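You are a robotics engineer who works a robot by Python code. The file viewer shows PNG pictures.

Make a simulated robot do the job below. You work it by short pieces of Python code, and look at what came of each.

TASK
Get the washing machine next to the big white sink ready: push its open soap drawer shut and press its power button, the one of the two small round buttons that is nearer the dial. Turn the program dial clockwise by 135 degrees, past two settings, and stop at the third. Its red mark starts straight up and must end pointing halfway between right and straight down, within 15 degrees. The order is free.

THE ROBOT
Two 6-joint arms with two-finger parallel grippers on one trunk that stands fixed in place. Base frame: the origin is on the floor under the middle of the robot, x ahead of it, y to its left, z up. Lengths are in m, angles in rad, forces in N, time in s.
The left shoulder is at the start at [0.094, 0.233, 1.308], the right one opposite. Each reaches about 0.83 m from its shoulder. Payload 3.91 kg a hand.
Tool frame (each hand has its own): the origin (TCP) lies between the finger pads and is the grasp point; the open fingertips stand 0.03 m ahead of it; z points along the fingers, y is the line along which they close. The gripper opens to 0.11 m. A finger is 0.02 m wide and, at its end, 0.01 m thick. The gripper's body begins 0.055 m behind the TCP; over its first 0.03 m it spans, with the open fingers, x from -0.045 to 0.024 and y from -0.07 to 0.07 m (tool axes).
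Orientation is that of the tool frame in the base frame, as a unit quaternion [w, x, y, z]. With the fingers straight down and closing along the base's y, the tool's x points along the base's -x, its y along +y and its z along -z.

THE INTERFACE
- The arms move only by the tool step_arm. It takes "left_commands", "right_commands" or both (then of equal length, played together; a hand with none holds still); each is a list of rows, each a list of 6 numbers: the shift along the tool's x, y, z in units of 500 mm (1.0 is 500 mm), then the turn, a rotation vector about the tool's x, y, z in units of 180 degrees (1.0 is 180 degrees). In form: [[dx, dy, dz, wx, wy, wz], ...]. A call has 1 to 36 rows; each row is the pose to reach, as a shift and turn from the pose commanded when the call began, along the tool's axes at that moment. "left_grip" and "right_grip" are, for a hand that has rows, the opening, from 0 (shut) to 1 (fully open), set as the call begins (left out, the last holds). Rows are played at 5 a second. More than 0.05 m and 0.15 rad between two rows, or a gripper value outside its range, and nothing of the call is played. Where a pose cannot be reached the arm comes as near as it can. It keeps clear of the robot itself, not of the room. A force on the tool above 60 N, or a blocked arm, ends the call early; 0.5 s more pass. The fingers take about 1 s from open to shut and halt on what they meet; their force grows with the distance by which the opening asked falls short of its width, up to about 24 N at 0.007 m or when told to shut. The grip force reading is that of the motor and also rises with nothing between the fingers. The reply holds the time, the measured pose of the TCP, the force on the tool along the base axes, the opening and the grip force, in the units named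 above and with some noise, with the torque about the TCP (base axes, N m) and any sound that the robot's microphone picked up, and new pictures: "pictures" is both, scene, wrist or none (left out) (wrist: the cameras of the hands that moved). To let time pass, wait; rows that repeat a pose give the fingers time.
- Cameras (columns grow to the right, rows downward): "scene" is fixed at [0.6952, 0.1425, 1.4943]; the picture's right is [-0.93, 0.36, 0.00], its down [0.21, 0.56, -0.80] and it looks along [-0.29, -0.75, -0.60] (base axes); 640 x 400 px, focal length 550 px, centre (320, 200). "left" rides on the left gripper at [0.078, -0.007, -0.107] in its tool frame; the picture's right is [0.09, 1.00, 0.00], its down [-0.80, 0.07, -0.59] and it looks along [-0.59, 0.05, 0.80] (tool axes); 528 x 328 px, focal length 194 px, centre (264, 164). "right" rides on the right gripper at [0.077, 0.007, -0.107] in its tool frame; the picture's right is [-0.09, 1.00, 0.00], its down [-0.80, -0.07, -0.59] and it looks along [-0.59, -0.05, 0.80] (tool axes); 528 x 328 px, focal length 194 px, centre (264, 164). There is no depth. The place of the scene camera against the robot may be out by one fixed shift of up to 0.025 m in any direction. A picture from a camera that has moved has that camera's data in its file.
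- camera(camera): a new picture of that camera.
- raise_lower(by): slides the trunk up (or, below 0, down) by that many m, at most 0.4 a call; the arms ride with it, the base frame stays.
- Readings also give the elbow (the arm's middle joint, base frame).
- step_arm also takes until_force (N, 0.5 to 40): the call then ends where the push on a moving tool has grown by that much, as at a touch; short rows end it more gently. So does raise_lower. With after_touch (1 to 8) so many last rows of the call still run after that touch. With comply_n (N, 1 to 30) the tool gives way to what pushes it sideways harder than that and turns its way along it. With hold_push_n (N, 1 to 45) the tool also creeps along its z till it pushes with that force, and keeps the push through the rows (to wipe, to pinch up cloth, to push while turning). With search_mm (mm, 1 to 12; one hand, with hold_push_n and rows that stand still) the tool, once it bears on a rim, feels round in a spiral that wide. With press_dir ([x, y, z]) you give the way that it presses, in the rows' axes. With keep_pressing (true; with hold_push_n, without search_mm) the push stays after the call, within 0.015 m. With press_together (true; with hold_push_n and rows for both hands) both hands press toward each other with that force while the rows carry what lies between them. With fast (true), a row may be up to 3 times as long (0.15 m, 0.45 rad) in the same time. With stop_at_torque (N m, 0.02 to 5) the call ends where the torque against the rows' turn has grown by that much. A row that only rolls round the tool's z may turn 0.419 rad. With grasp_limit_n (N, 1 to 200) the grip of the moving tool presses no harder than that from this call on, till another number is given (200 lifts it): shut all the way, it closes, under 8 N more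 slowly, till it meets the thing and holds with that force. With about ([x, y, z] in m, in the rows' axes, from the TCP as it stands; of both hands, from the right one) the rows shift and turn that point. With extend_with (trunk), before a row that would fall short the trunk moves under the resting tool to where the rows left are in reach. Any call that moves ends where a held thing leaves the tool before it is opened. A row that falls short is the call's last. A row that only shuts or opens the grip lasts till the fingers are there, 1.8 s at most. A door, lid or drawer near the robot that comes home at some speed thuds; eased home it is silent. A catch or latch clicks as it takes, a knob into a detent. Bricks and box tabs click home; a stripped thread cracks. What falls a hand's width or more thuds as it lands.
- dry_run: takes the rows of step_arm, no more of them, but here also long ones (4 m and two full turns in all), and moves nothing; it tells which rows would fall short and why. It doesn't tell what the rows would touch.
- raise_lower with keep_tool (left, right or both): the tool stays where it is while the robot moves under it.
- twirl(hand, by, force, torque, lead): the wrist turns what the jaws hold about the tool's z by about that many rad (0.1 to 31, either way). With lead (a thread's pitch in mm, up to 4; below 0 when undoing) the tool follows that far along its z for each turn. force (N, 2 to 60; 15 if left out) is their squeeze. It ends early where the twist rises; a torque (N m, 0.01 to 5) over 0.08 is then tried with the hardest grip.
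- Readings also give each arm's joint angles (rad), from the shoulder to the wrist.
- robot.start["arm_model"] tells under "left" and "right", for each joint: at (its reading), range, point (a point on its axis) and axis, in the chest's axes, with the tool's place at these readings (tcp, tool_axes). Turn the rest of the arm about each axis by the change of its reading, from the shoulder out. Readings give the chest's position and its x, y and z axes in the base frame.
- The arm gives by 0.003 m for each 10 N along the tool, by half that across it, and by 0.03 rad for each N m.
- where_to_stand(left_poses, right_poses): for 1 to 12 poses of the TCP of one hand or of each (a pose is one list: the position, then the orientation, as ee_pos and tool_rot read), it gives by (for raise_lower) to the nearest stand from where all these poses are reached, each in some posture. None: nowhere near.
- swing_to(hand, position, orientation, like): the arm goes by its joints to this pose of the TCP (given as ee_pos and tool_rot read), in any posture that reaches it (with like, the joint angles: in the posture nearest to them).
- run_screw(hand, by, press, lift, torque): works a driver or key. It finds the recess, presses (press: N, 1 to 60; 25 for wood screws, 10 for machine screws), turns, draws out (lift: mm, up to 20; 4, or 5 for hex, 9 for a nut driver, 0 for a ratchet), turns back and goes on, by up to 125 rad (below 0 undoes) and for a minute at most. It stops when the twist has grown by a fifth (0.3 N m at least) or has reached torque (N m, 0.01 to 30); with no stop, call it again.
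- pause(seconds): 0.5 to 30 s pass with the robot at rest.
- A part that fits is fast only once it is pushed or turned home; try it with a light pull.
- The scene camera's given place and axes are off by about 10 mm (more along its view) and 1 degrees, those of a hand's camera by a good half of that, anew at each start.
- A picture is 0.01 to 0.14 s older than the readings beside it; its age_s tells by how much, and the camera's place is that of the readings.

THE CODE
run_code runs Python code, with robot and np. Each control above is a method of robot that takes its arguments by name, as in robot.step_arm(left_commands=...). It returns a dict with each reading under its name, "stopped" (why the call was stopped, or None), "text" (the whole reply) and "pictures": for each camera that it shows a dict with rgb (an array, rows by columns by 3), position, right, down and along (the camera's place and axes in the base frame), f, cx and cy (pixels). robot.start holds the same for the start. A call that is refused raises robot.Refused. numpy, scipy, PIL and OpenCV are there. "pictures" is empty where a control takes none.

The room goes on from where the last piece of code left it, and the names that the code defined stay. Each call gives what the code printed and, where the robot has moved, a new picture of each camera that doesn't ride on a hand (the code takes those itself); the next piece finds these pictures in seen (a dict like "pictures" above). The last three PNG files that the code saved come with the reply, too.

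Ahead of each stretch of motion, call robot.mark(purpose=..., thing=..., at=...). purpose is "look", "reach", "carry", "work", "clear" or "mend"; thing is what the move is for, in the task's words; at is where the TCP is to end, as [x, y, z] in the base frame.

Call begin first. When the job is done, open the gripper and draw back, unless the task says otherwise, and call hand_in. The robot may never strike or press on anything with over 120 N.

Request:
begin()

```text
The code runs in /workdir/runs/start0.
time: 0.0
left_ee_pos: [0.5989, -0.0252, 1.0321]
left_tool_rot: [-0.001, -0.001, 1.0, 0.001]
left_force: [-0.3, -0.3, 0.6]
left_ft_torque: [-0.01, -0.01, -0.01]
left_gripper_width: 0.11
left_grasp_force: 0.0
left_joint angles: [0.97, -0.316, 0.0, 1.094, -0.094, -2.019, 0.419]
left_elbow: [0.352, 0.0907, 1.1156]
right_ee_pos: [0.3789, -0.483, 0.9354]
right_tool_rot: [-0.002, -0.001, 1.0, 0.001]
right_force: [-0.5, 0.1, 1.2]
right_ft_torque: [0.01, 0.01, 0.02]
right_gripper_width: 0.1098
right_grasp_force: 0.1
right_joint angles: [-0.038, 0.984, 0.0, 1.841, 0.991, -1.682, 0.216]
right_elbow: [0.0889, -0.5291, 1.1073]
trunk travel left (down, up): [-0.796, 0.144]
chest position: [0.0048, -0.0032, 1.3005]
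chest axes: [[1.0, 0.0004, -0.0037], [-0.0004, 1.0, 0.0026], [0.0037, -0.0026, 1.0]]
at 0 s; pictures: scene
```

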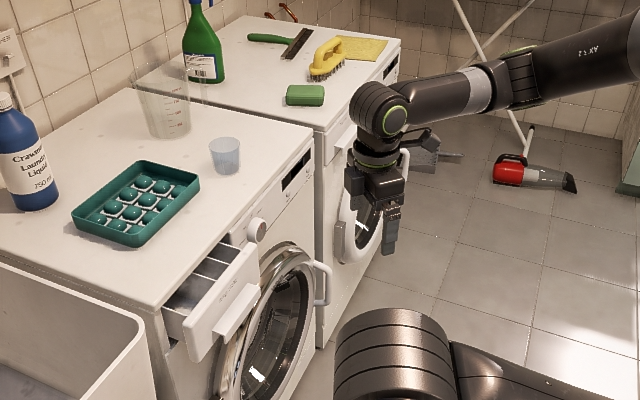

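```python
from PIL import Image
import json
print(robot.start.keys())
print(robot.start['arm_model'])
P={}
for c in ['scene','left','right']:
    r=robot.camera(camera=c)
    p=r['pictures'][c]; P[c]=p
    print(c,{k:v for k,v in p.items() if k!='rgb'})
    im=Image.fromarray(p['rgb']); im=im.resize((im.width*2,im.height*2),Image.LANCZOS); im.save(f'{c}0.png')
```

```text
dict_keys(['stopped', 'text', 'time', 'left_ee_pos', 'left_tool_rot', 'left_force', 'left_ft_torque', 'left_gripper_width', 'left_grasp_force', 'left_joint angles', 'left_elbow', 'right_ee_pos', 'right_tool_rot', 'right_force', 'right_ft_torque', 'right_gripper_width', 'right_grasp_force', 'right_joint angles', 'right_elbow', 'trunk travel left (down, up)', 'chest position', 'chest axes', 'pictures', 'arm_model'])
{'left': {'at': [0.9697, -0.31521, 0.0, 1.09397, -0.09355, -2.01987, 0.41923], 'range': [[-1.15192, 2.96706], [-0.40143, 2.56563], [0.0, 0.0], [0.03491, 2.51327], [-2.86234, 2.86234], [-2.00713, 2.00713], [-3.00197, 3.00197]], 'point': [[0.0752, 0.1684, 0.0], [0.0894, 0.2365, 0.0072], [0.1628, 0.1943, -0.0549], [0.3452, 0.0917, -0.1838], [0.4286, 0.0526, -0.1608], [0.5904, -0.0192, -0.0738], [0.5907, -0.0194, -0.1288]], 'axis': [[0.0009, -0.9695, -0.2449], [0.5625, -0.202, 0.8017], [0.0, 0.0, 0.0], [-0.442, -0.8929, 0.0852], [-0.8204, 0.3641, -0.4408], [-0.4062, -0.9138, 0.0013], [-0.0063, 0.0042, 1.0]], 'slides': [False, False, False, False, False, False, False], 'tcp': [0.5916, -0.02, -0.2638], 'tool_axes': [[-1.0, -0.0009, -0.0063], [-0.0008, 1.0, -0.0043], [0.0063, -0.0042, -1.0]]}, 'right': {'at': [-0.03805, 0.98384, 0.0, 1.84202, 0.991, -1.6818, 0.21607], 'range': [[-1.15192, 2.96706], [-0.40143, 2.56563], [0.0, 0.0], [0.03491, 2.51327], [-2.86234, 2.86234], [-2.00713, 2.00713], [-3.00197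, 3.00197]], 'point': [[0.0752, -0.1616, 0.0009], [0.0745, -0.2316, 0.0011], [0.0718, -0.3192, -0.0568], [0.0853, -0.5237, -0.1925], [0.1802, -0.5199, -0.1926], [0.3715, -0.4777, -0.1697], [0.3718, -0.4779, -0.2247]], 'axis': [[-0.0009, -0.9683, 0.2499], [-0.9994, 0.0095, 0.0331], [0.0, 0.0, 0.0], [0.0223, -0.5518, 0.8336], [0.9699, 0.2142, 0.1158], [0.2151, -0.9766, 0.005], [0.0061, -0.0038, -1.0]], 'slides': [False, False, False, False, False, False, False], 'tcp': [0.3726, -0.4784, -0.3597], 'tool_axes': [[-1.0, -0.0008, -0.0061], [-0.0008, 1.0, -0.0038], [0.0061, -0.0038, -1.0]]}}
scene {'position': array([0.6952, 0.1425, 1.4943]), 'right': array([-0.9341,  0.3571,  0.    ]), 'down': array([ 0.213 ,  0.5572, -0.8026]), 'along': array([-0.2866, -0.7497, -0.5965]), 'f': 549.5, 'cx': 320.0, 'cy': 200.0, 'age_s': 0.033}
left {'position': array([ 0.522 , -0.0325,  1.1402]), 'right': array([-9.090e-02,  9.959e-01,  9.000e-04]), 'down': array([0.8019, 0.0727, 0.5931]), 'along': array([ 0.5905,  0.0546, -0.8052]), 'f': 193.9, 'cx': 264.0, 'cy': 164.0, 'age_s': 0.019}
right {'position': array([ 0.302 , -0.4775,  1.0417]), 'right': array([8.670e-02, 9.962e-01, 3.000e-04]), 'down': array([ 0.8009, -0.0699,  0.5948]), 'along': array([ 0.5926, -0.0513, -0.8039]), 'f': 193.9, 'cx': 264.0, 'cy': 164.0, 'age_s': 0.022}
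at 0 s; pictures: scene0.png, left0.png, right0.png
```

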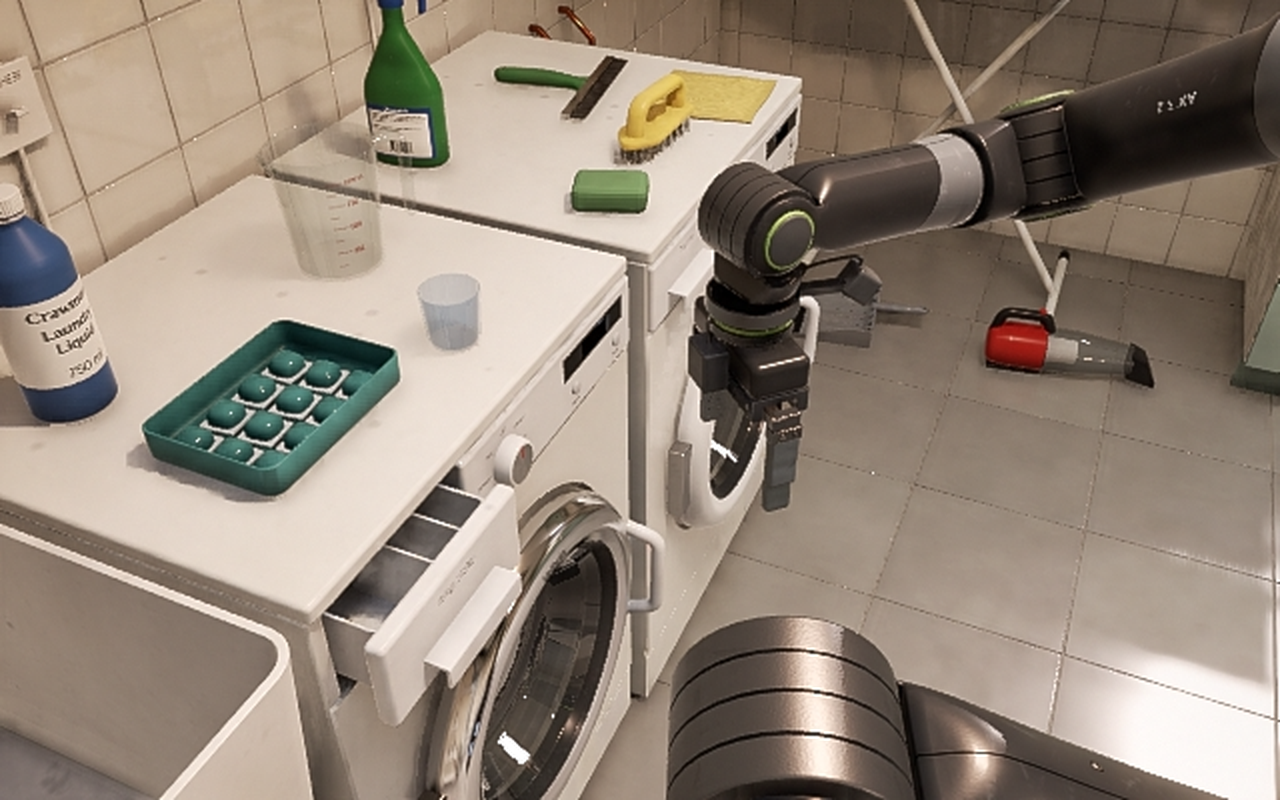

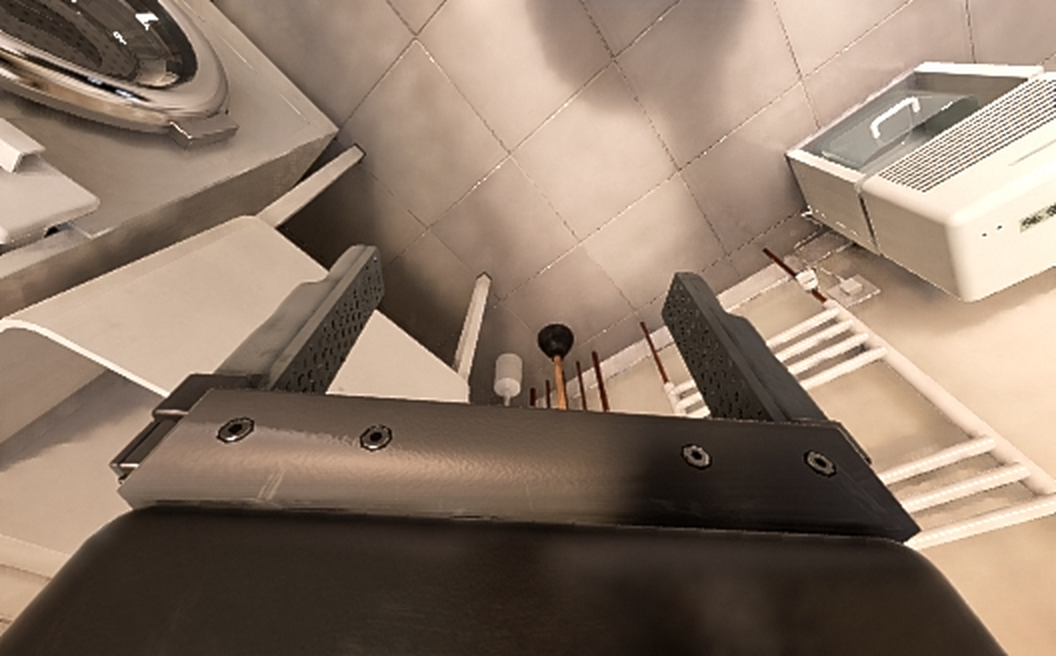

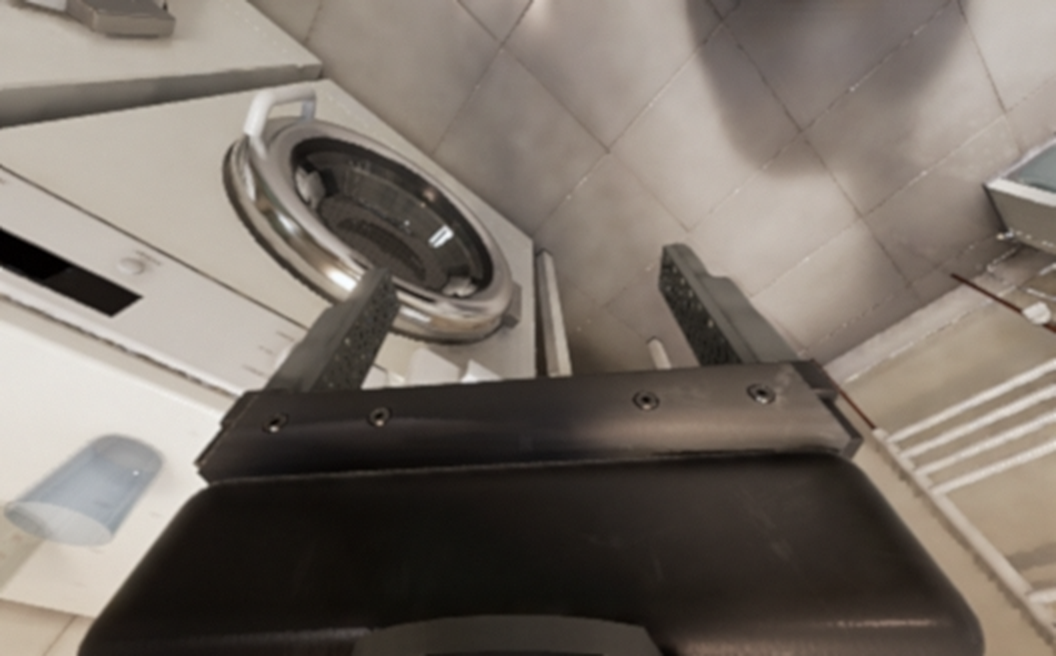

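```python
def ray(p,u,v):
    d=np.array(p['along'])+np.array(p['right'])*(u-p['cx'])/p['f']+np.array(p['down'])*(v-p['cy'])/p['f']
    return np.array(p['position']),d/np.linalg.norm(d)
def onz(p,u,v,z):
    o,d=ray(p,u,v); return o+d*(z-o[2])/d[2]
def onplane(p,u,v,p0,n):
    o,d=ray(p,u,v); return o+d*((p0-o)@n)/(d@n)
def proj(p,X):
    d=np.array(X)-p['position']; z=d@p['along']
    return np.array([p['cx']+p['f']*(d@p['right'])/z,p['cy']+p['f']*(d@p['down'])/z])
def tri(obs):
    A=np.zeros((3,3));b=np.zeros(3);R=[]
    for p,u,v in obs:
        o,d=ray(p,u,v);M=np.eye(3)-np.outer(d,d);A+=M;b+=M@o;R.append((o,M))
    X=np.linalg.solve(A,b)
    return X,[round(float(np.linalg.norm(M@(X-o))),4) for o,M in R]
def crop(p,box,s,name):
    im=Image.fromarray(p['rgb']).crop(box); im=im.resize((im.width*s,im.height*s),Image.BICUBIC); im.save(name)
np.set_printoptions(precision=4,suppress=True)
crop(P['scene'],(150,110,350,380),5,'a.png')
crop(P['scene'],(230,130,330,260),10,'b.png')
crop(P['right'],(0,30,290,230),5,'c.png')
print('button',tri([(P['scene'],288,195),(P['right'],65,132.5)]))
print('disp corner',tri([(P['scene'],282,180.5),(P['right'],55,158.5)]),tri([(P['scene'],282.5,192),(P['right'],71.5,148.5)]))
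print('floor corner',onz(P['right'],165,39,0),onz(P['right'],266,119,0),onz(P['left'],170,65,0))
for z in [.85,.9]:
    print([onz(P['scene'],u,v,z) for u,v in [(155,307),(313,129),(127,88)]])
```

```text
button (array([ 0.4121, -0.7918,  0.78  ]), [0.0037, 0.0037])
disp corner (array([ 0.4281, -0.7778,  0.8291]), [0.0056, 0.0056]) (array([ 0.4287, -0.7758,  0.8021]), [0.0046, 0.0046])
floor corner [ 0.3301 -0.9292  0.    ] [ 0.7528 -0.5049  0.    ] [ 0.7536 -0.5111  0.    ]
[array([ 0.7255, -0.4981,  0.85  ]), array([ 0.3001, -0.9378,  0.85  ]), array([ 0.6923, -1.329 ,  0.85  ])]
[array([ 0.7231, -0.4484,  0.9   ]), array([ 0.3307, -0.8539,  0.9   ]), array([ 0.6925, -1.2148,  0.9   ])]
at 0 s; pictures: a.png, b.png, c.png
```

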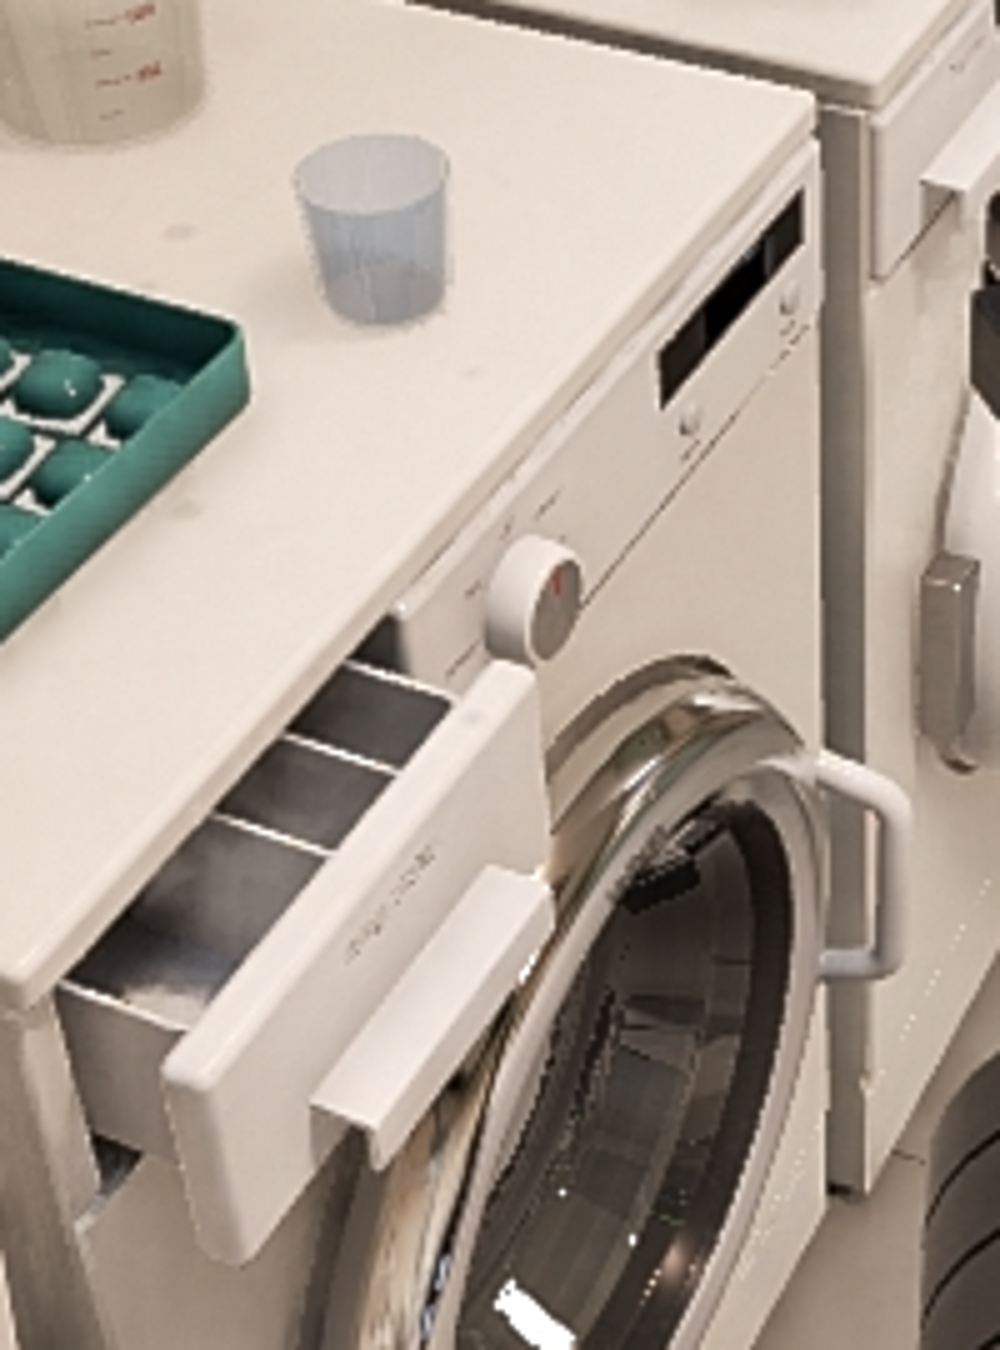

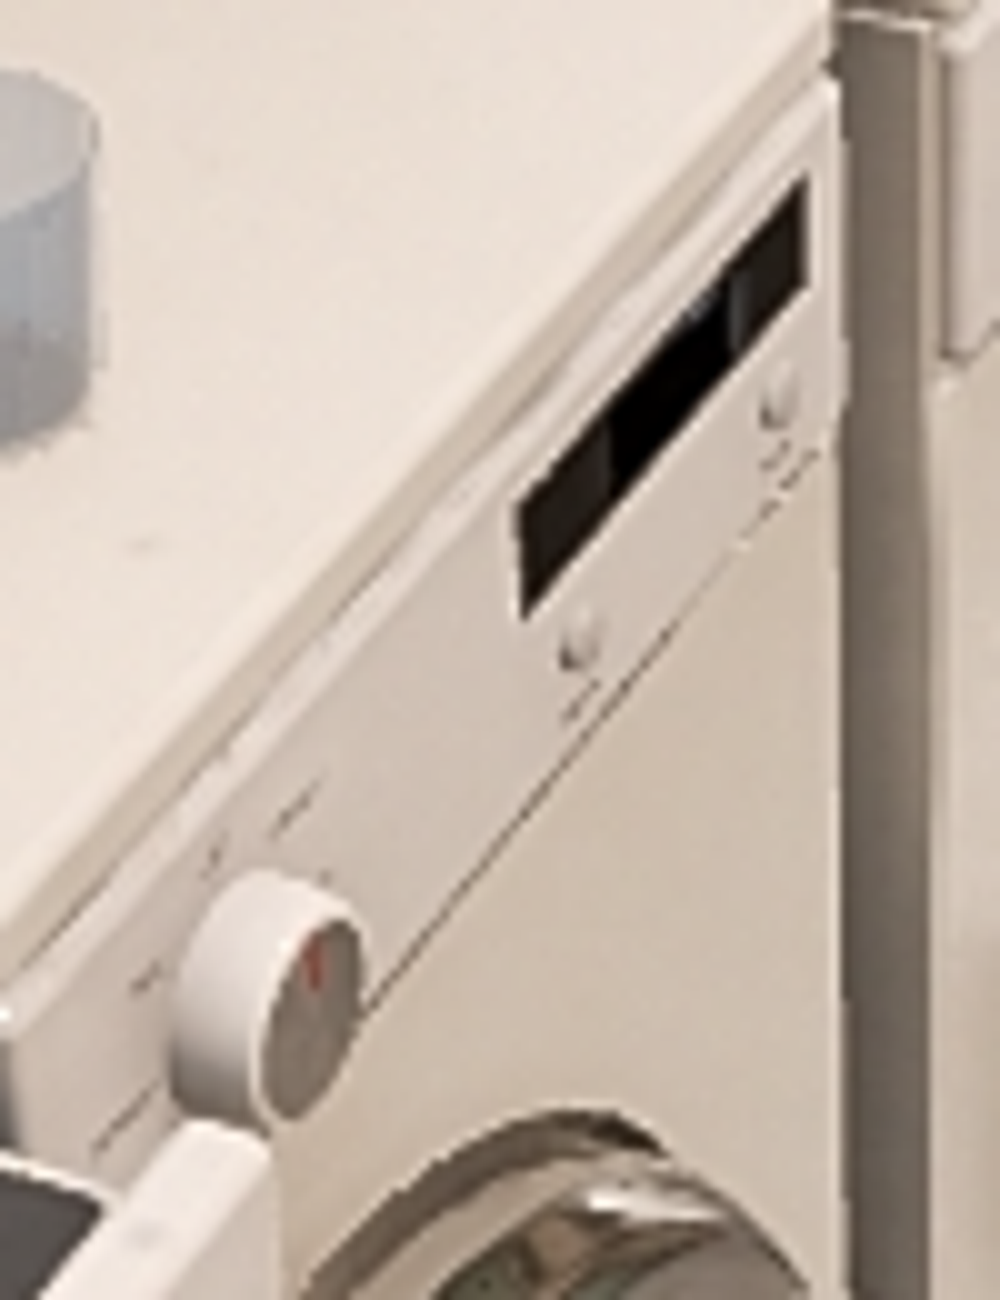

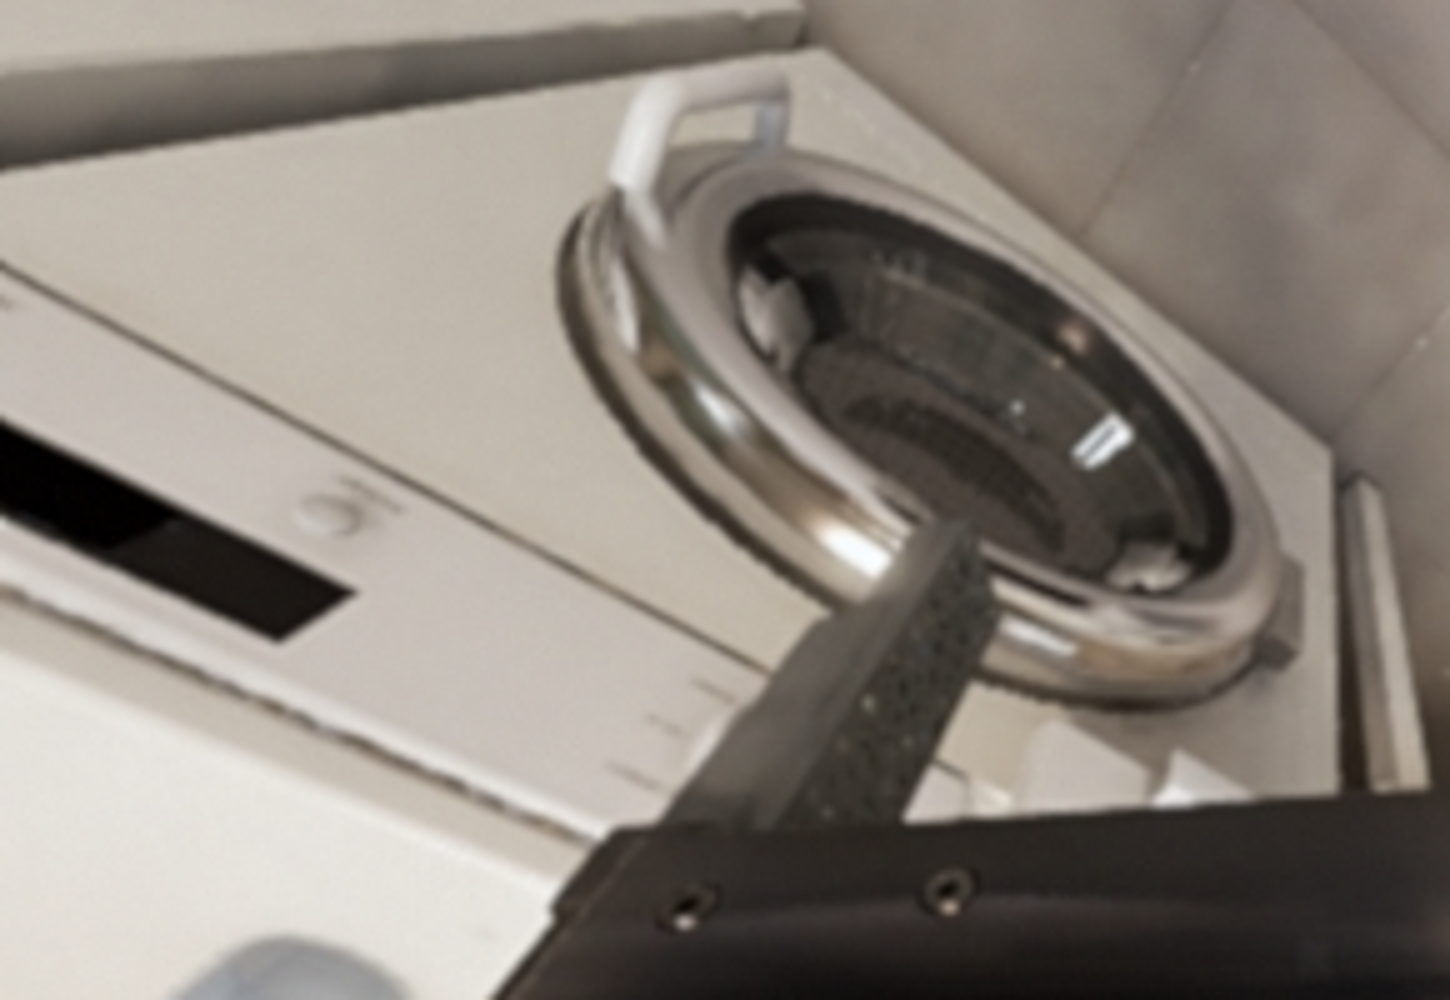

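```python
from scipy.spatial.transform import Rotation as Rot, Slerp
a=np.radians(-44.6)
n=np.array([np.cos(a),np.sin(a),0]); sv=np.array([-n[1],n[0],0]); up=np.array([0,0,1.])
def W(X): return np.array([X@sv,X@n,X[2]])
def B(s,d,z): return s*sv+d*n+z*up
S=P['scene']
print('top corners',[W(onz(S,u,v,.855)) for u,v in [(155,307),(313,129),(127,88)]])
d0=0.855
print('button',W(onplane(S,288,194.5,n*(d0-.003),n)),W(onplane(P['right'],65,132.5,n*(d0-.003),n)))
print('button2',W(onplane(S,308,170,n*(d0-.003),n)))
print('panel left top',W(onplane(S,231,232,n*d0,n)))
for dd in [0.02,0.025,0.03]:
    print('dial',dd,[W(onplane(S,u,v,n*(d0-dd),n)) for u,v in [(261,231.7),(262,222),(260,242)]])
print('drawer front top',[W(onz(S,u,v,.835)) for u,v in [(190,327),(257,245),(183,325)]])
for dd in [0.79,.8]:
    print([W(onplane(S,u,v,n*dd,n)) for u,v in [(190,327),(257,245),(198,363),(212,331),(248,283)]])
def quat(R): q=Rot.from_matrix(R).as_quat(); return [q[3],q[0],q[1],q[2]]
def mat(q): return Rot.from_quat([q[1],q[2],q[3],q[0]]).as_matrix()
def ori(pitch=0,roll=0):
    z=n*np.cos(pitch)-up*np.sin(pitch); y=sv; x=np.cross(y,z)
    return np.column_stack([x,y,z])@Rot.from_rotvec([0,0,roll]).as_matrix()
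print(ori())
poses=[list(B(0.05,0.72,0.80))+quat(ori()),list(B(0.05,0.83,0.80))+quat(ori()),list(B(-0.115,0.82,0.79))+quat(ori()),list(B(-0.115,0.82,0.79))+quat(ori(0,np.radians(135))),list(B(-0.27,0.825,0.78))+quat(ori()),list(B(-0.27,0.75,0.78))+quat(ori())]
print(robot.where_to_stand(right_poses=[[float(x) for x in p] for p in poses])['text'])
```

```text
top corners [array([0.1581, 0.8626, 0.855 ]), array([-0.4489,  0.8684,  0.855 ]), array([-0.452 ,  1.4181,  0.855 ])]
button [-0.2773  0.852   0.7829] [-0.2753  0.852   0.7731]
button2 [-0.3827  0.852   0.7836]
panel left top [-0.0532  0.855   0.8464]
dial 0.02 [array([-0.1247,  0.835 ,  0.799 ]), array([-0.1314,  0.835 ,  0.8186]), array([-0.1177,  0.835 ,  0.7778])]
dial 0.025 [array([-0.1166,  0.83  ,  0.8069]), array([-0.1232,  0.83  ,  0.8263]), array([-0.1097,  0.83  ,  0.7859])]
dial 0.03 [array([-0.1085,  0.825 ,  0.8148]), array([-0.115,  0.825,  0.834]), array([-0.1017,  0.825 ,  0.7941])]
drawer front top [array([0.1564, 0.8027, 0.835 ]), array([-0.0518,  0.8009,  0.835 ]), array([0.1575, 0.8148, 0.835 ])]
[array([0.1699, 0.79  , 0.8555]), array([-0.0347,  0.79  ,  0.8526]), array([0.1692, 0.79  , 0.769 ]), array([0.123 , 0.79  , 0.7952]), array([0.0061, 0.79  , 0.7962])]
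[array([0.1593, 0.8   , 0.8394]), array([-0.0505,  0.8   ,  0.8364]), array([0.1585, 0.8   , 0.7507]), array([0.1112, 0.8   , 0.7775]), array([-0.0087,  0.8   ,  0.7785])]
[[ 0.      0.7022  0.712 ]
 [ 0.      0.712  -0.7022]
 [-1.      0.      0.    ]]
by: -0.3
at 0 s; pictures: scene
```

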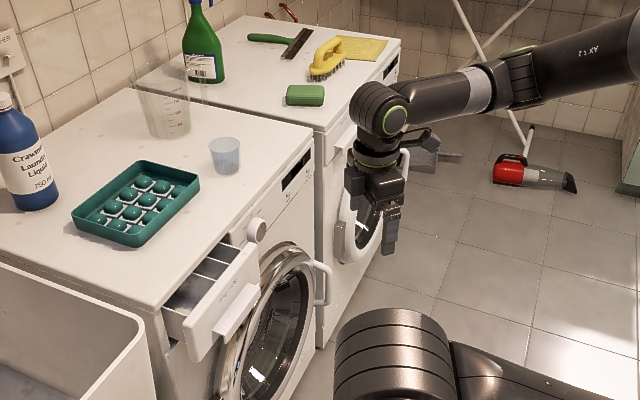

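```python
from scipy.optimize import least_squares
M=robot.start['arm_model']['right']
C0=np.array(robot.start['chest position']); CA=np.array(robot.start['chest axes']).T
def fk(q,dz=0):
    R=np.eye(3);t=np.zeros(3);pts=[]
    for i in range(7):
        ax=np.array(M['axis'][i]);p=np.array(M['point'][i])
        pts.append(R@p+t)
        if np.linalg.norm(ax)<.5: continue
        Ri=Rot.from_rotvec(ax/np.linalg.norm(ax)*(q[i]-M['at'][i])).as_matrix()
        t=t+R@(p-Ri@p);R=R@Ri
    c=C0+[0,0,dz]
    return c+CA@(R@np.array(M['tcp'])+t), CA@R@np.array(M['tool_axes']).T,[c+CA@p for p in pts]
idx=[0,1,3,4,5,6]
def ik(p,R,q0,dz):
    def f(x):
        q=np.zeros(7);q[idx]=x;pp,RR,_=fk(q,dz)
        return np.r_[pp-p,0.3*Rot.from_matrix(RR.T@R).as_rotvec()]
    rg=np.array(M['range'])[idx]
    r=least_squares(f,np.clip(np.array(q0)[idx],rg[:,0]+1e-4,rg[:,1]-1e-4),bounds=(rg[:,0],rg[:,1]))
    q=np.zeros(7);q[idx]=r.x;return q,np.linalg.norm(r.fun)
def sim(way,dz,q=None,N=8,verbose=False):
    q=np.array(M['at']) if q is None else np.array(q);p,R,_=fk(q,dz)
    for name,p1,R1 in way:
        sl=Slerp([0,1],Rot.from_matrix([R,R1]));me=0;mj=0
        for t in np.linspace(0,1,N+1)[1:]:
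            q2,e=ik(p+(p1-p)*t,sl(t).as_matrix(),q,dz);me=max(me,e);mj=max(mj,abs(q2-q).max());q=q2
            if verbose: print('   ',q,round(e,4))
        p,R=p1,R1
        print(name,q,'err %.4f maxstep %.2f'%(me,mj),'elbow',fk(q,dz)[2][3])
D=np.radians
for dz in [-0.25,-0.3,-0.35]:
    print(dz)
    sim([('pre drawer',B(.05,.70,.81),ori()),('drawer',B(.05,.83,.81),ori()),('back',B(.02,.76,.80),ori()),('predial',B(-.117,.76,.8),ori()),('dial',B(-.117,.82,.8),ori()),('turn',B(-.117,.82,.8),ori(0,D(135))),('prebutton',B(-.276,.77,.78),ori(0,D(135))),('button',B(-.276,.825,.78),ori(0,D(135)))],dz)
```

```text
-0.25
pre drawer [ 0.0612  0.3433  0.      1.9003 -0.9295 -0.9622  1.1164] err 0.0000 maxstep 0.32 elbow [ 0.1224 -0.3521  0.7229]
drawer [ 0.2977  0.5381  0.      1.4614 -0.8488 -0.8148  1.3021] err 0.0000 maxstep 0.06 elbow [ 0.2027 -0.4088  0.7709]
back [ 0.0966  0.5152  0.      1.7326 -0.8535 -0.9068  1.2722] err 0.0000 maxstep 0.04 elbow [ 0.1343 -0.4063  0.7496]
predial [-0.2164  0.882   0.      1.8012 -0.7558 -0.9044  1.6492] err 0.0000 maxstep 0.06 elbow [ 0.0353 -0.5044  0.8309]
dial [-0.0749  0.8948  0.      1.5846 -0.7418 -0.7732  1.6625] err 0.0000 maxstep 0.03 elbow [ 0.0779 -0.508   0.8311]
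turn [ 0.0979  1.037   0.      1.0898  0.4278 -0.0518  3.002 ] err 0.1533 maxstep 0.86 elbow [ 0.1259 -0.5353  0.8757]
prebutton [-0.5407  1.153   0.      1.5708  2.1646  0.7957  1.5582] err 0.0000 maxstep 2.05 elbow [-0.0232 -0.549   0.9311]
button [-0.3566  1.1195  0.      1.3634  2.1143  0.6304  1.5609] err 0.0000 maxstep 0.03 elbow [ 0.014  -0.5477  0.9061]
-0.3
pre drawer [ 0.1136  0.4063  0.      2.0126 -0.799  -1.0824  0.9835] err 0.0000 maxstep 0.29 elbow [ 0.1411 -0.372   0.6836]
drawer [ 0.3262  0.5988  0.      1.5709 -0.6985 -0.9041  1.1645] err 0.0000 maxstep 0.06 elbow [ 0.21   -0.4259  0.7355]
back [ 0.1301  0.5905  0.      1.8456 -0.7094 -1.0144  1.1533] err 0.0000 maxstep 0.04 elbow [ 0.145  -0.4283  0.7153]
predial [-0.2324  1.0326  0.      1.9127 -0.5992 -1.0145  1.6233] err 0.0000 maxstep 0.08 elbow [ 0.0385 -0.5347  0.8238]
dial [-0.0888  1.0193  0.      1.6948 -0.574  -0.8626  1.5983] err 0.0000 maxstep 0.03 elbow [ 0.0762 -0.5331  0.8166]
turn [ 0.1258  1.1278  0.      1.192   0.4546 -0.2211  3.002 ] err 0.1569 maxstep 0.81 elbow [ 0.1302 -0.5499  0.855 ]
prebutton [-0.6778  1.3697  0.      1.6859  2.3326  0.9218  1.6217] err 0.1590 maxstep 2.01 elbow [-0.0108 -0.5716  0.9551]
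button [-0.4611  1.2878  0.      1.4838  2.3084  0.7137  1.5417] err 0.0000 maxstep 0.03 elbow [ 0.0113 -0.5681  0.9141]
-0.35
pre drawer [ 0.187   0.4809  0.      2.1034 -0.6843 -1.2178  0.8813] err 0.0000 maxstep 0.26 elbow [ 0.1663 -0.3942  0.65  ]
drawer [ 0.3718  0.6636  0.      1.6554 -0.5711 -0.9978  1.0581] err 0.0000 maxstep 0.06 elbow [ 0.2215 -0.4428  0.7044]
back [ 0.1813  0.6755  0.      1.9362 -0.581  -1.1299  1.0667] err 0.0000 maxstep 0.04 elbow [ 0.1604 -0.4514  0.6864]
predial [-0.252   1.2198  0.      2.0012 -0.4505 -1.1222  1.6634] err 0.0000 maxstep 0.10 elbow [ 0.0459 -0.563   0.8322]
dial [-0.0977  1.1633  0.      1.7806 -0.4241 -0.9471  1.5838] err 0.0000 maxstep 0.03 elbow [ 0.0775 -0.5564  0.8112]
turn [ 0.2008  1.2004  0.      1.2891  0.441  -0.4462  3.002 ] err 0.1576 maxstep 0.67 elbow [ 0.1438 -0.559   0.8322]
prebutton [-1.096   1.8699  0.      1.7592  2.5565  1.2268  2.0494] err 0.1644 maxstep 1.98 elbow [ 0.0893 -0.5736  1.0368]
button [-1.1519  2.0059  0.      1.6047  2.6307  1.1061  2.1969] err 0.0183 maxstep 0.07 elbow [ 0.1314 -0.5636  1.0535]
at 0 s; pictures: none, as the robot has not moved
```

```python
for dz in [-0.13,-0.17,-0.2]:
    print(dz)
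    o=ori(0,D(-90));o2=ori(0,D(45))
    sim([('pre drawer',B(.05,.70,.81),o),('drawer',B(.05,.835,.81),o),('back',B(.02,.76,.80),o),('predial',B(-.117,.76,.8),o),('dial',B(-.117,.82,.8),o),('turn',B(-.117,.82,.8),o2),('prebutton',B(-.276,.77,.78),o2),('button',B(-.276,.825,.78),o2)],dz)
```

```text
-0.13
pre drawer [ 0.0225  0.2392  0.      1.5422 -1.3377 -0.7777  0.0086] err 0.0000 maxstep 0.35 elbow [ 0.1083 -0.3176  0.8312]
drawer [ 0.3256  0.422   0.      1.0443 -1.3684 -0.6637  0.2718] err 0.0000 maxstep 0.08 elbow [ 0.2149 -0.3718  0.876 ]
back [ 0.0939  0.3781  0.      1.3603 -1.3086 -0.7305  0.1573] err 0.0000 maxstep 0.05 elbow [ 0.1342 -0.3631  0.8488]
predial [-0.146   0.6241  0.      1.4357 -1.2367 -0.7     0.3949] err 0.0000 maxstep 0.04 elbow [ 0.05   -0.4392  0.8874]
dial [ 0.0061  0.6642  0.      1.2034 -1.301  -0.6091  0.5061] err 0.0000 maxstep 0.03 elbow [ 0.1022 -0.4505  0.8952]
turn [ 0.006   0.6642  0.      1.2034 -1.301  -0.6091  2.8625] err 0.0000 maxstep 0.29 elbow [ 0.1022 -0.4505  0.8952]
prebutton [-0.3329  0.8462  0.      1.3357 -1.1697 -0.6677  3.002 ] err 0.0393 maxstep 0.06 elbow [-0.0012 -0.4944  0.9487]
button [-0.1885  0.869   0.      1.1621 -1.162  -0.5631  3.002 ] err 0.0465 maxstep 0.02 elbow [ 0.0431 -0.5017  0.9463]
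-0.17
pre drawer [ 0.0216  0.2671  0.      1.6765 -1.186  -0.8194 -0.1684] err 0.0000 maxstep 0.31 elbow [ 0.108  -0.327   0.7936]
drawer [ 0.3042  0.458   0.      1.2027 -1.1664 -0.6935  0.0569] err 0.0000 maxstep 0.07 elbow [ 0.207  -0.384   0.8386]
back [ 0.0818  0.4172  0.      1.5024 -1.137  -0.7715 -0.0239] err 0.0000 maxstep 0.04 elbow [ 0.1297 -0.3759  0.8135]
predial [-0.1772  0.6965  0.      1.5743 -1.054  -0.7525  0.2486] err 0.0000 maxstep 0.05 elbow [ 0.0411 -0.4589  0.8639]
dial [-0.031   0.7312  0.      1.3522 -1.0824 -0.6482  0.3214] err 0.0000 maxstep 0.03 elbow [ 0.09   -0.4686  0.8697]
turn [-0.031   0.7313  0.      1.3521 -1.0824 -0.6481  2.6777] err 0.0000 maxstep 0.29 elbow [ 0.09   -0.4687  0.8697]
prebutton [-0.3867  0.9265  0.      1.4217 -1.0957 -0.7031  3.002 ] err 0.0273 maxstep 0.07 elbow [-0.0108 -0.5112  0.934 ]
button [-0.234   0.9388  0.      1.2386 -1.0967 -0.5844  3.002 ] err 0.0325 maxstep 0.02 elbow [ 0.0329 -0.5164  0.927 ]
-0.2
pre drawer [ 0.0301  0.2923  0.      1.7669 -1.0823 -0.8645 -0.2866] err 0.0000 maxstep 0.31 elbow [ 0.1111 -0.3354  0.7663]
drawer [ 0.2993  0.4878  0.      1.3023 -1.0352 -0.7292 -0.0784] err 0.0000 maxstep 0.07 elbow [ 0.2046 -0.3934  0.8126]
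back [ 0.0816  0.4507  0.      1.5963 -1.0217 -0.8152 -0.1403] err 0.0000 maxstep 0.04 elbow [ 0.1294 -0.3865  0.7884]
predial [-0.1948  0.7591  0.      1.6667 -0.9329 -0.8037  0.1658] err 0.0000 maxstep 0.05 elbow [ 0.0372 -0.4752  0.849 ]
dial [-0.0514  0.7877  0.      1.4482 -0.9412 -0.6899  0.2146] err 0.0000 maxstep 0.03 elbow [ 0.0838 -0.483   0.8532]
turn [-0.0515  0.7878  0.      1.4482 -0.9412 -0.6899  2.5709] err 0.0000 maxstep 0.29 elbow [ 0.0838 -0.483   0.8532]
prebutton [-0.4312  0.9978  0.      1.4878 -1.0284 -0.738   3.002 ] err 0.0207 maxstep 0.08 elbow [-0.0162 -0.5248  0.9272]
button [-0.2722  0.9996  0.      1.2973 -1.0377 -0.6052  3.002 ] err 0.0238 maxstep 0.03 elbow [ 0.0259 -0.5281  0.916 ]
at 0 s; pictures: none, as the robot has not moved
```

```python
last=robot.start
def pose(): return np.array(last['right_ee_pos']),mat(last['right_tool_rot'])
def rows_of(path,p0=None,R0=None):
    if p0 is None: p0,R0=pose()
    return [[float(x) for x in np.r_[R0.T@(p-p0)/0.5,Rot.from_matrix(R0.T@R).as_rotvec()/np.pi]] for p,R in path]
def ease(N,k=0.6):
    t=np.linspace(0,1,N+1)[1:]; return (1-k)*t+k*(3*t*t-2*t**3)
def bez(ctrl,R0,R1,N):
    sl=Slerp([0,1],Rot.from_matrix([R0,R1]));out=[]
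    for t in ease(N):
        c=[np.array(x) for x in ctrl]
        while len(c)>1: c=[(1-t)*c[i]+t*c[i+1] for i in range(len(c)-1)]
        out.append((c[0],sl(min(t,1)).as_matrix()))
    return out
def rep(r):
    global last
    last=r;p,R=pose()
    print('t',r['time'],'stopped',r['stopped'],'W',W(p),'toolz',W(R[:,2]),'toolx',W(R[:,0]),'F',W(np.array(r['right_force'])),'T',W(np.array(r['right_ft_torque'])),'w',r['right_gripper_width'],r['right_grasp_force'],'q',r['right_joint angles'])
    for l in r['text'].splitlines():
        if not l.startswith(('left_','right_','time','chest','trunk')): print('  >',l)
def show(p,name,s=2):
    im=Image.fromarray(p['rgb']); im.resize((im.width*s,im.height*s),Image.LANCZOS).save(name)
def L(x): return [float(v) for v in x]
oD=ori(0,D(-90))
tgt=B(.05,.70,.81)
robot.mark(purpose='reach',thing='soap drawer',at=L(tgt))
rep(robot.raise_lower(by=-0.2))
p,R=pose()
rows=rows_of(bez([p,B(.04,.62,.80),tgt],R,oD,22))
dr=robot.dry_run(right_commands=rows);print(dr['text'])
```

```text
t 3.0 stopped None W [-0.0769  0.6091  0.7364] toolz [-0.0014 -0.0043 -1.    ] toolx [-0.7036 -0.7106  0.004 ] F [-0.0761  0.7773  0.4   ] T [ 0.0356 -0.0351  0.01  ] w 0.1098 0.0 q [-0.037, 0.984, 0.0, 1.84, 0.993, -1.682, 0.213]
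every row is in reach
at 3 s; pictures: scene
```

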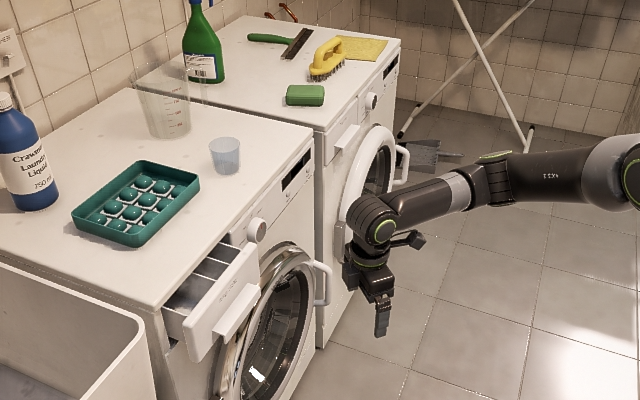

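```python
R1=robot.camera(camera='right')['pictures']['right']; show(R1,'r1.png')
S1=seen['scene']
print(np.abs(np.diff(np.array(rows),axis=0)).max(0), np.linalg.norm(rows[-1][3:])*np.pi)
r=robot.step_arm(right_commands=rows,right_grip=0.0,pictures='both');rep(r)
R2=r['pictures']['right'];S2=r['pictures']['scene'];show(R2,'r2.png');show(S2,'s2.png')
```

```text
[0.0184 0.0102 0.0106 0.0279 0.0116 0.0116] 1.7227211181788014
t 8.6 stopped None W [0.0477 0.7001 0.8108] toolz [-0.0025  1.      0.0013] toolx [-1.     -0.0025  0.0005] F [-0.3521 -0.2146  0.    ] T [ 0.007   0.0071 -0.02  ] w 0.0 18.5 q [0.019, 0.29, 0.0, 1.785, -1.091, -0.867, -0.288]
  > right joints allow a turn about the tool's z of: [3.316, -2.618]
at 9 s; pictures: scene, r1.png, r2.png, s2.png
```

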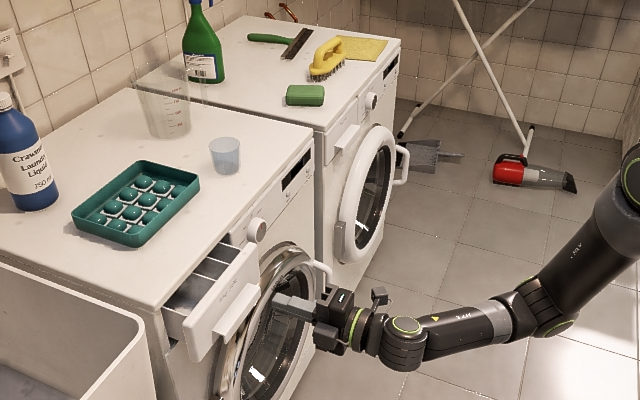

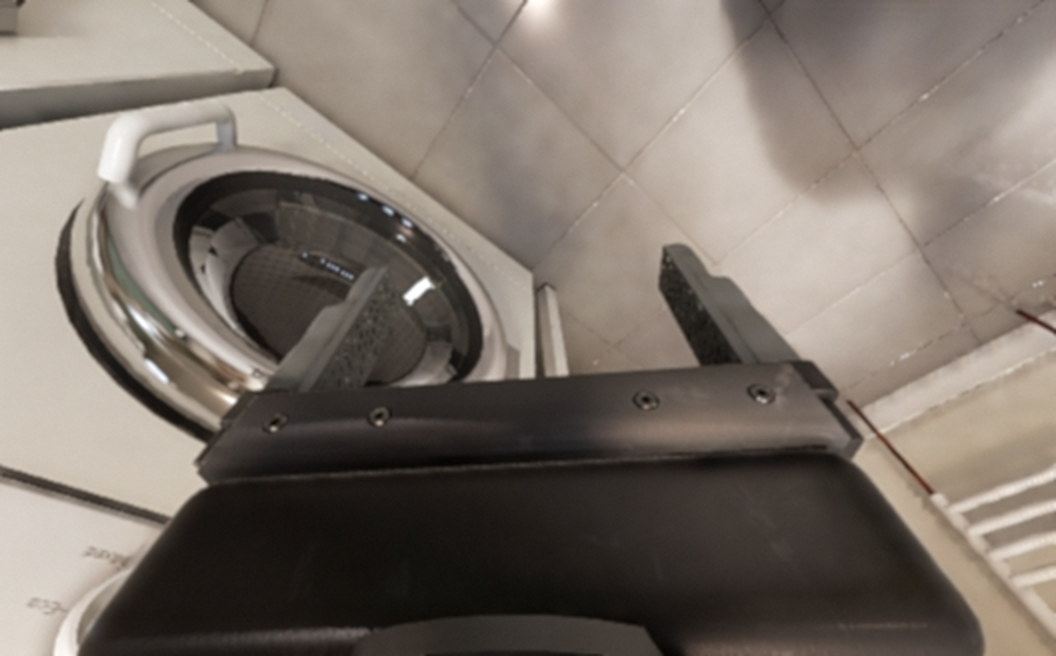

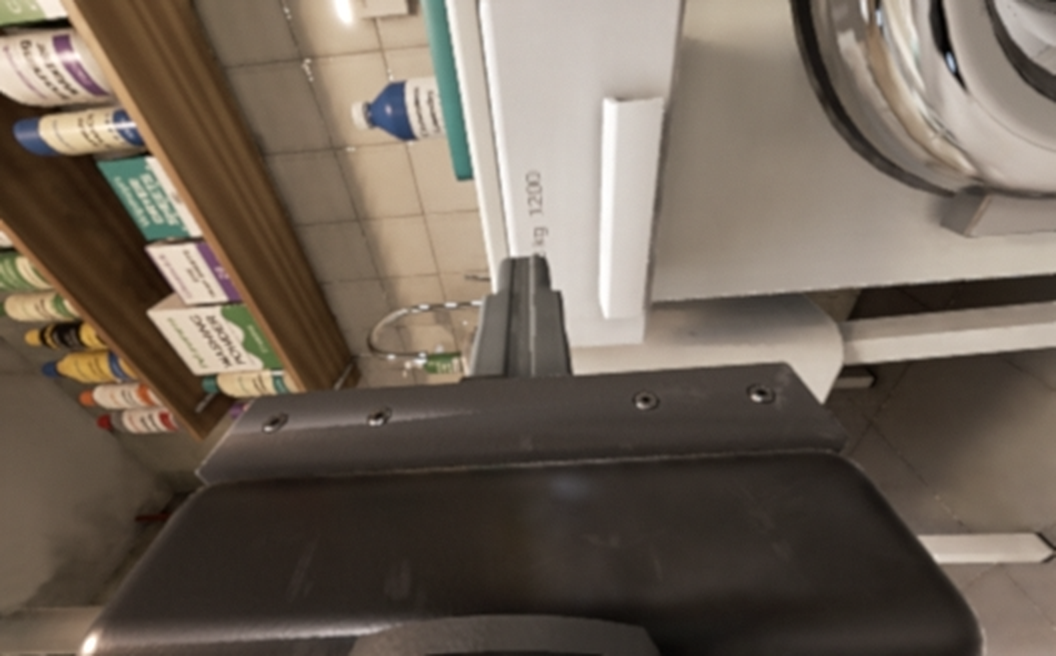

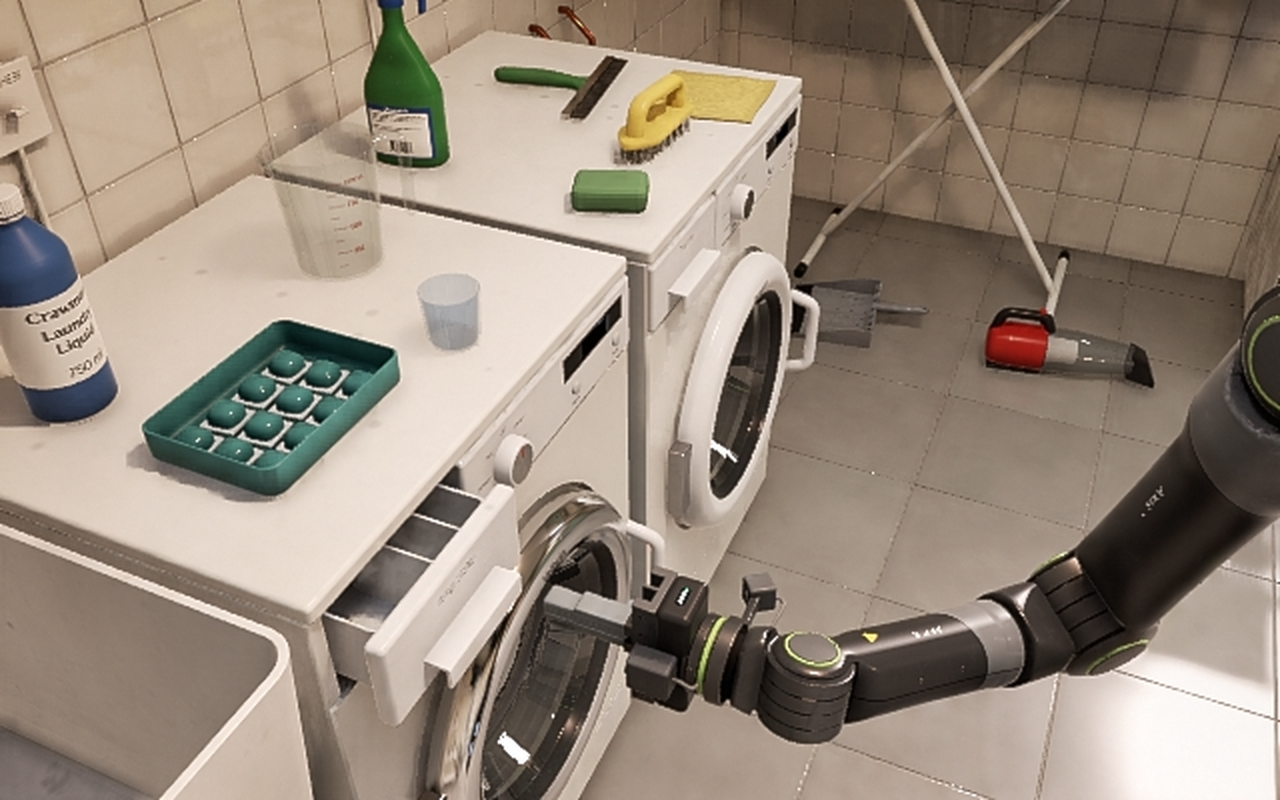

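```python
p,R=pose()
print('tip proj scene',proj(S2,p+0.03*R[:,2]),'wrist',proj(R2,p+0.03*R[:,2]),proj(R2,p+0.03*R[:,2]+0.01*R[:,0]))
for nm,o in [('drawer lower left',[(S2,199,363),(R2,321.5,172)]),('handle front top right',[(S2,260.5,286.5),(R2,310,49.5)]),('handle front top left',[(S2,225,335.5),(R2,305,159.5)]),('handle root right',[(S2,248,283),(R2,302.5,48.5)])]:
    X,e=tri(o);print(nm,W(X),e)
crop(S2,(230,260,330,340),10,'a.png')
```

```text
tip proj scene [266.3195 303.5068] wrist [263.5082 139.5817] [262.355  128.2818]
drawer lower left [0.1496 0.8063 0.7378] [0.0009, 0.0009]
handle front top right [-0.0101  0.776   0.7716] [0.0045, 0.0045]
handle front top left [0.1051 0.7796 0.7681] [0.0008, 0.0008]
handle root right [-0.0081  0.8007  0.7733] [0.0038, 0.0038]
at 9 s; pictures: a.png
```

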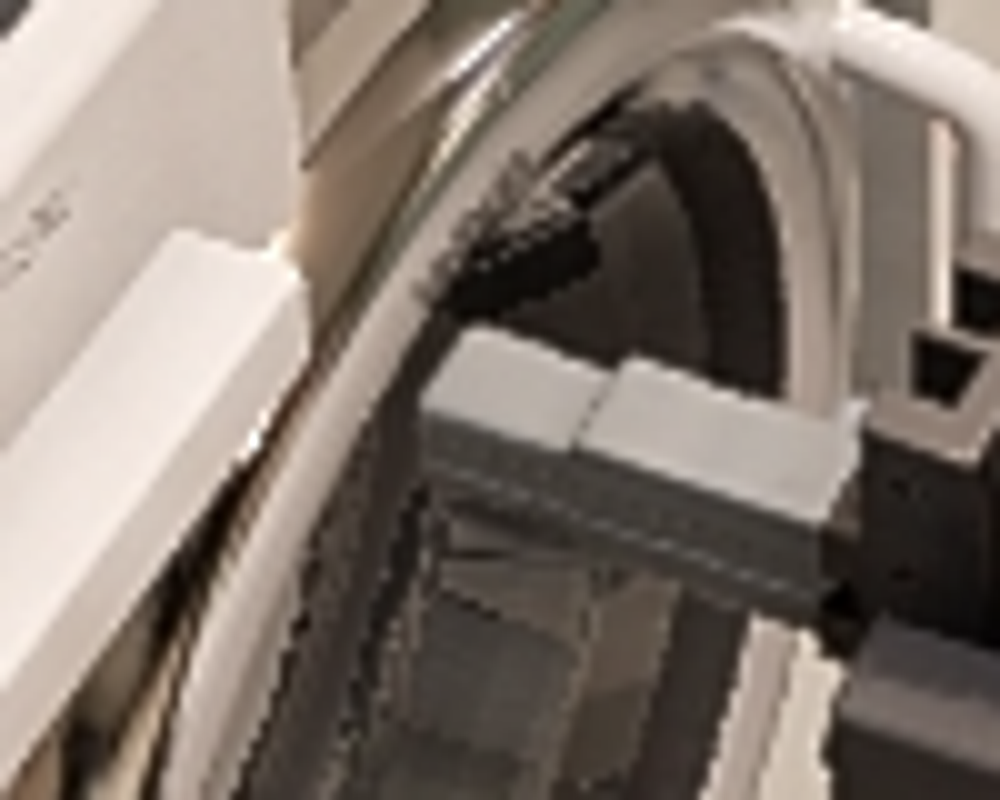

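```python
p,R=pose()
t1=B(.048,.765,.803)
robot.mark(purpose='reach',thing='soap drawer',at=L(t1))
r=robot.step_arm(right_commands=rows_of(bez([p,t1],R,oD,5)),pictures='wrist');rep(r);R3=r['pictures']['right']
p,R=pose()
t2=B(.048,.855,.803)
robot.mark(purpose='work',thing='soap drawer',at=L(B(.048,.84,.803)))
path=[(p+(t2-p)*t,oD) for t in np.linspace(0,1,21)[1:]]
r=robot.step_arm(right_commands=rows_of(path),until_force=18,pictures='both');rep(r)
R4=r['pictures']['right'];S4=r['pictures']['scene'];show(R4,'r2.png');crop(S4,(130,170,330,380),5,'a.png')
```

```text
t 9.9 stopped None W [0.05   0.7642 0.8034] toolz [-0.0025  1.      0.0039] toolx [-1.     -0.0025  0.0016] F [-0.7091  0.2779  0.5   ] T [-0.0426  0.028  -0.04  ] w 0.0 18.6 q [0.14, 0.396, 0.0, 1.569, -1.059, -0.822, -0.173]
  > right joints allow a turn about the tool's z of: [3.142, -2.793]
t 14.6 stopped stopped in row 20 (right hand): the force on the tool changed by as much as was asked; the commanded pose now lies on the row's line, as far along as the tool got W [0.0476 0.8449 0.8017] toolz [-0.0006  1.     -0.0025] toolx [-1.     -0.0006 -0.0087] F [ 0.2659 -7.7058 -0.3   ] T [-0.0138 -0.0425 -0.1   ] w 0.0 18.8 q [0.309, 0.49, 0.0, 1.258, -1.07, -0.707, -0.021]
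  > right joints allow a turn about the tool's z of: [2.967, -2.967]
  > heard: click
  > stopped in row 20 (right hand): the force on the tool changed by as much as was asked; the commanded pose now lies on the row's line, as far along as the tool got
at 15 s; pictures: scene, r2.png, a.png
```

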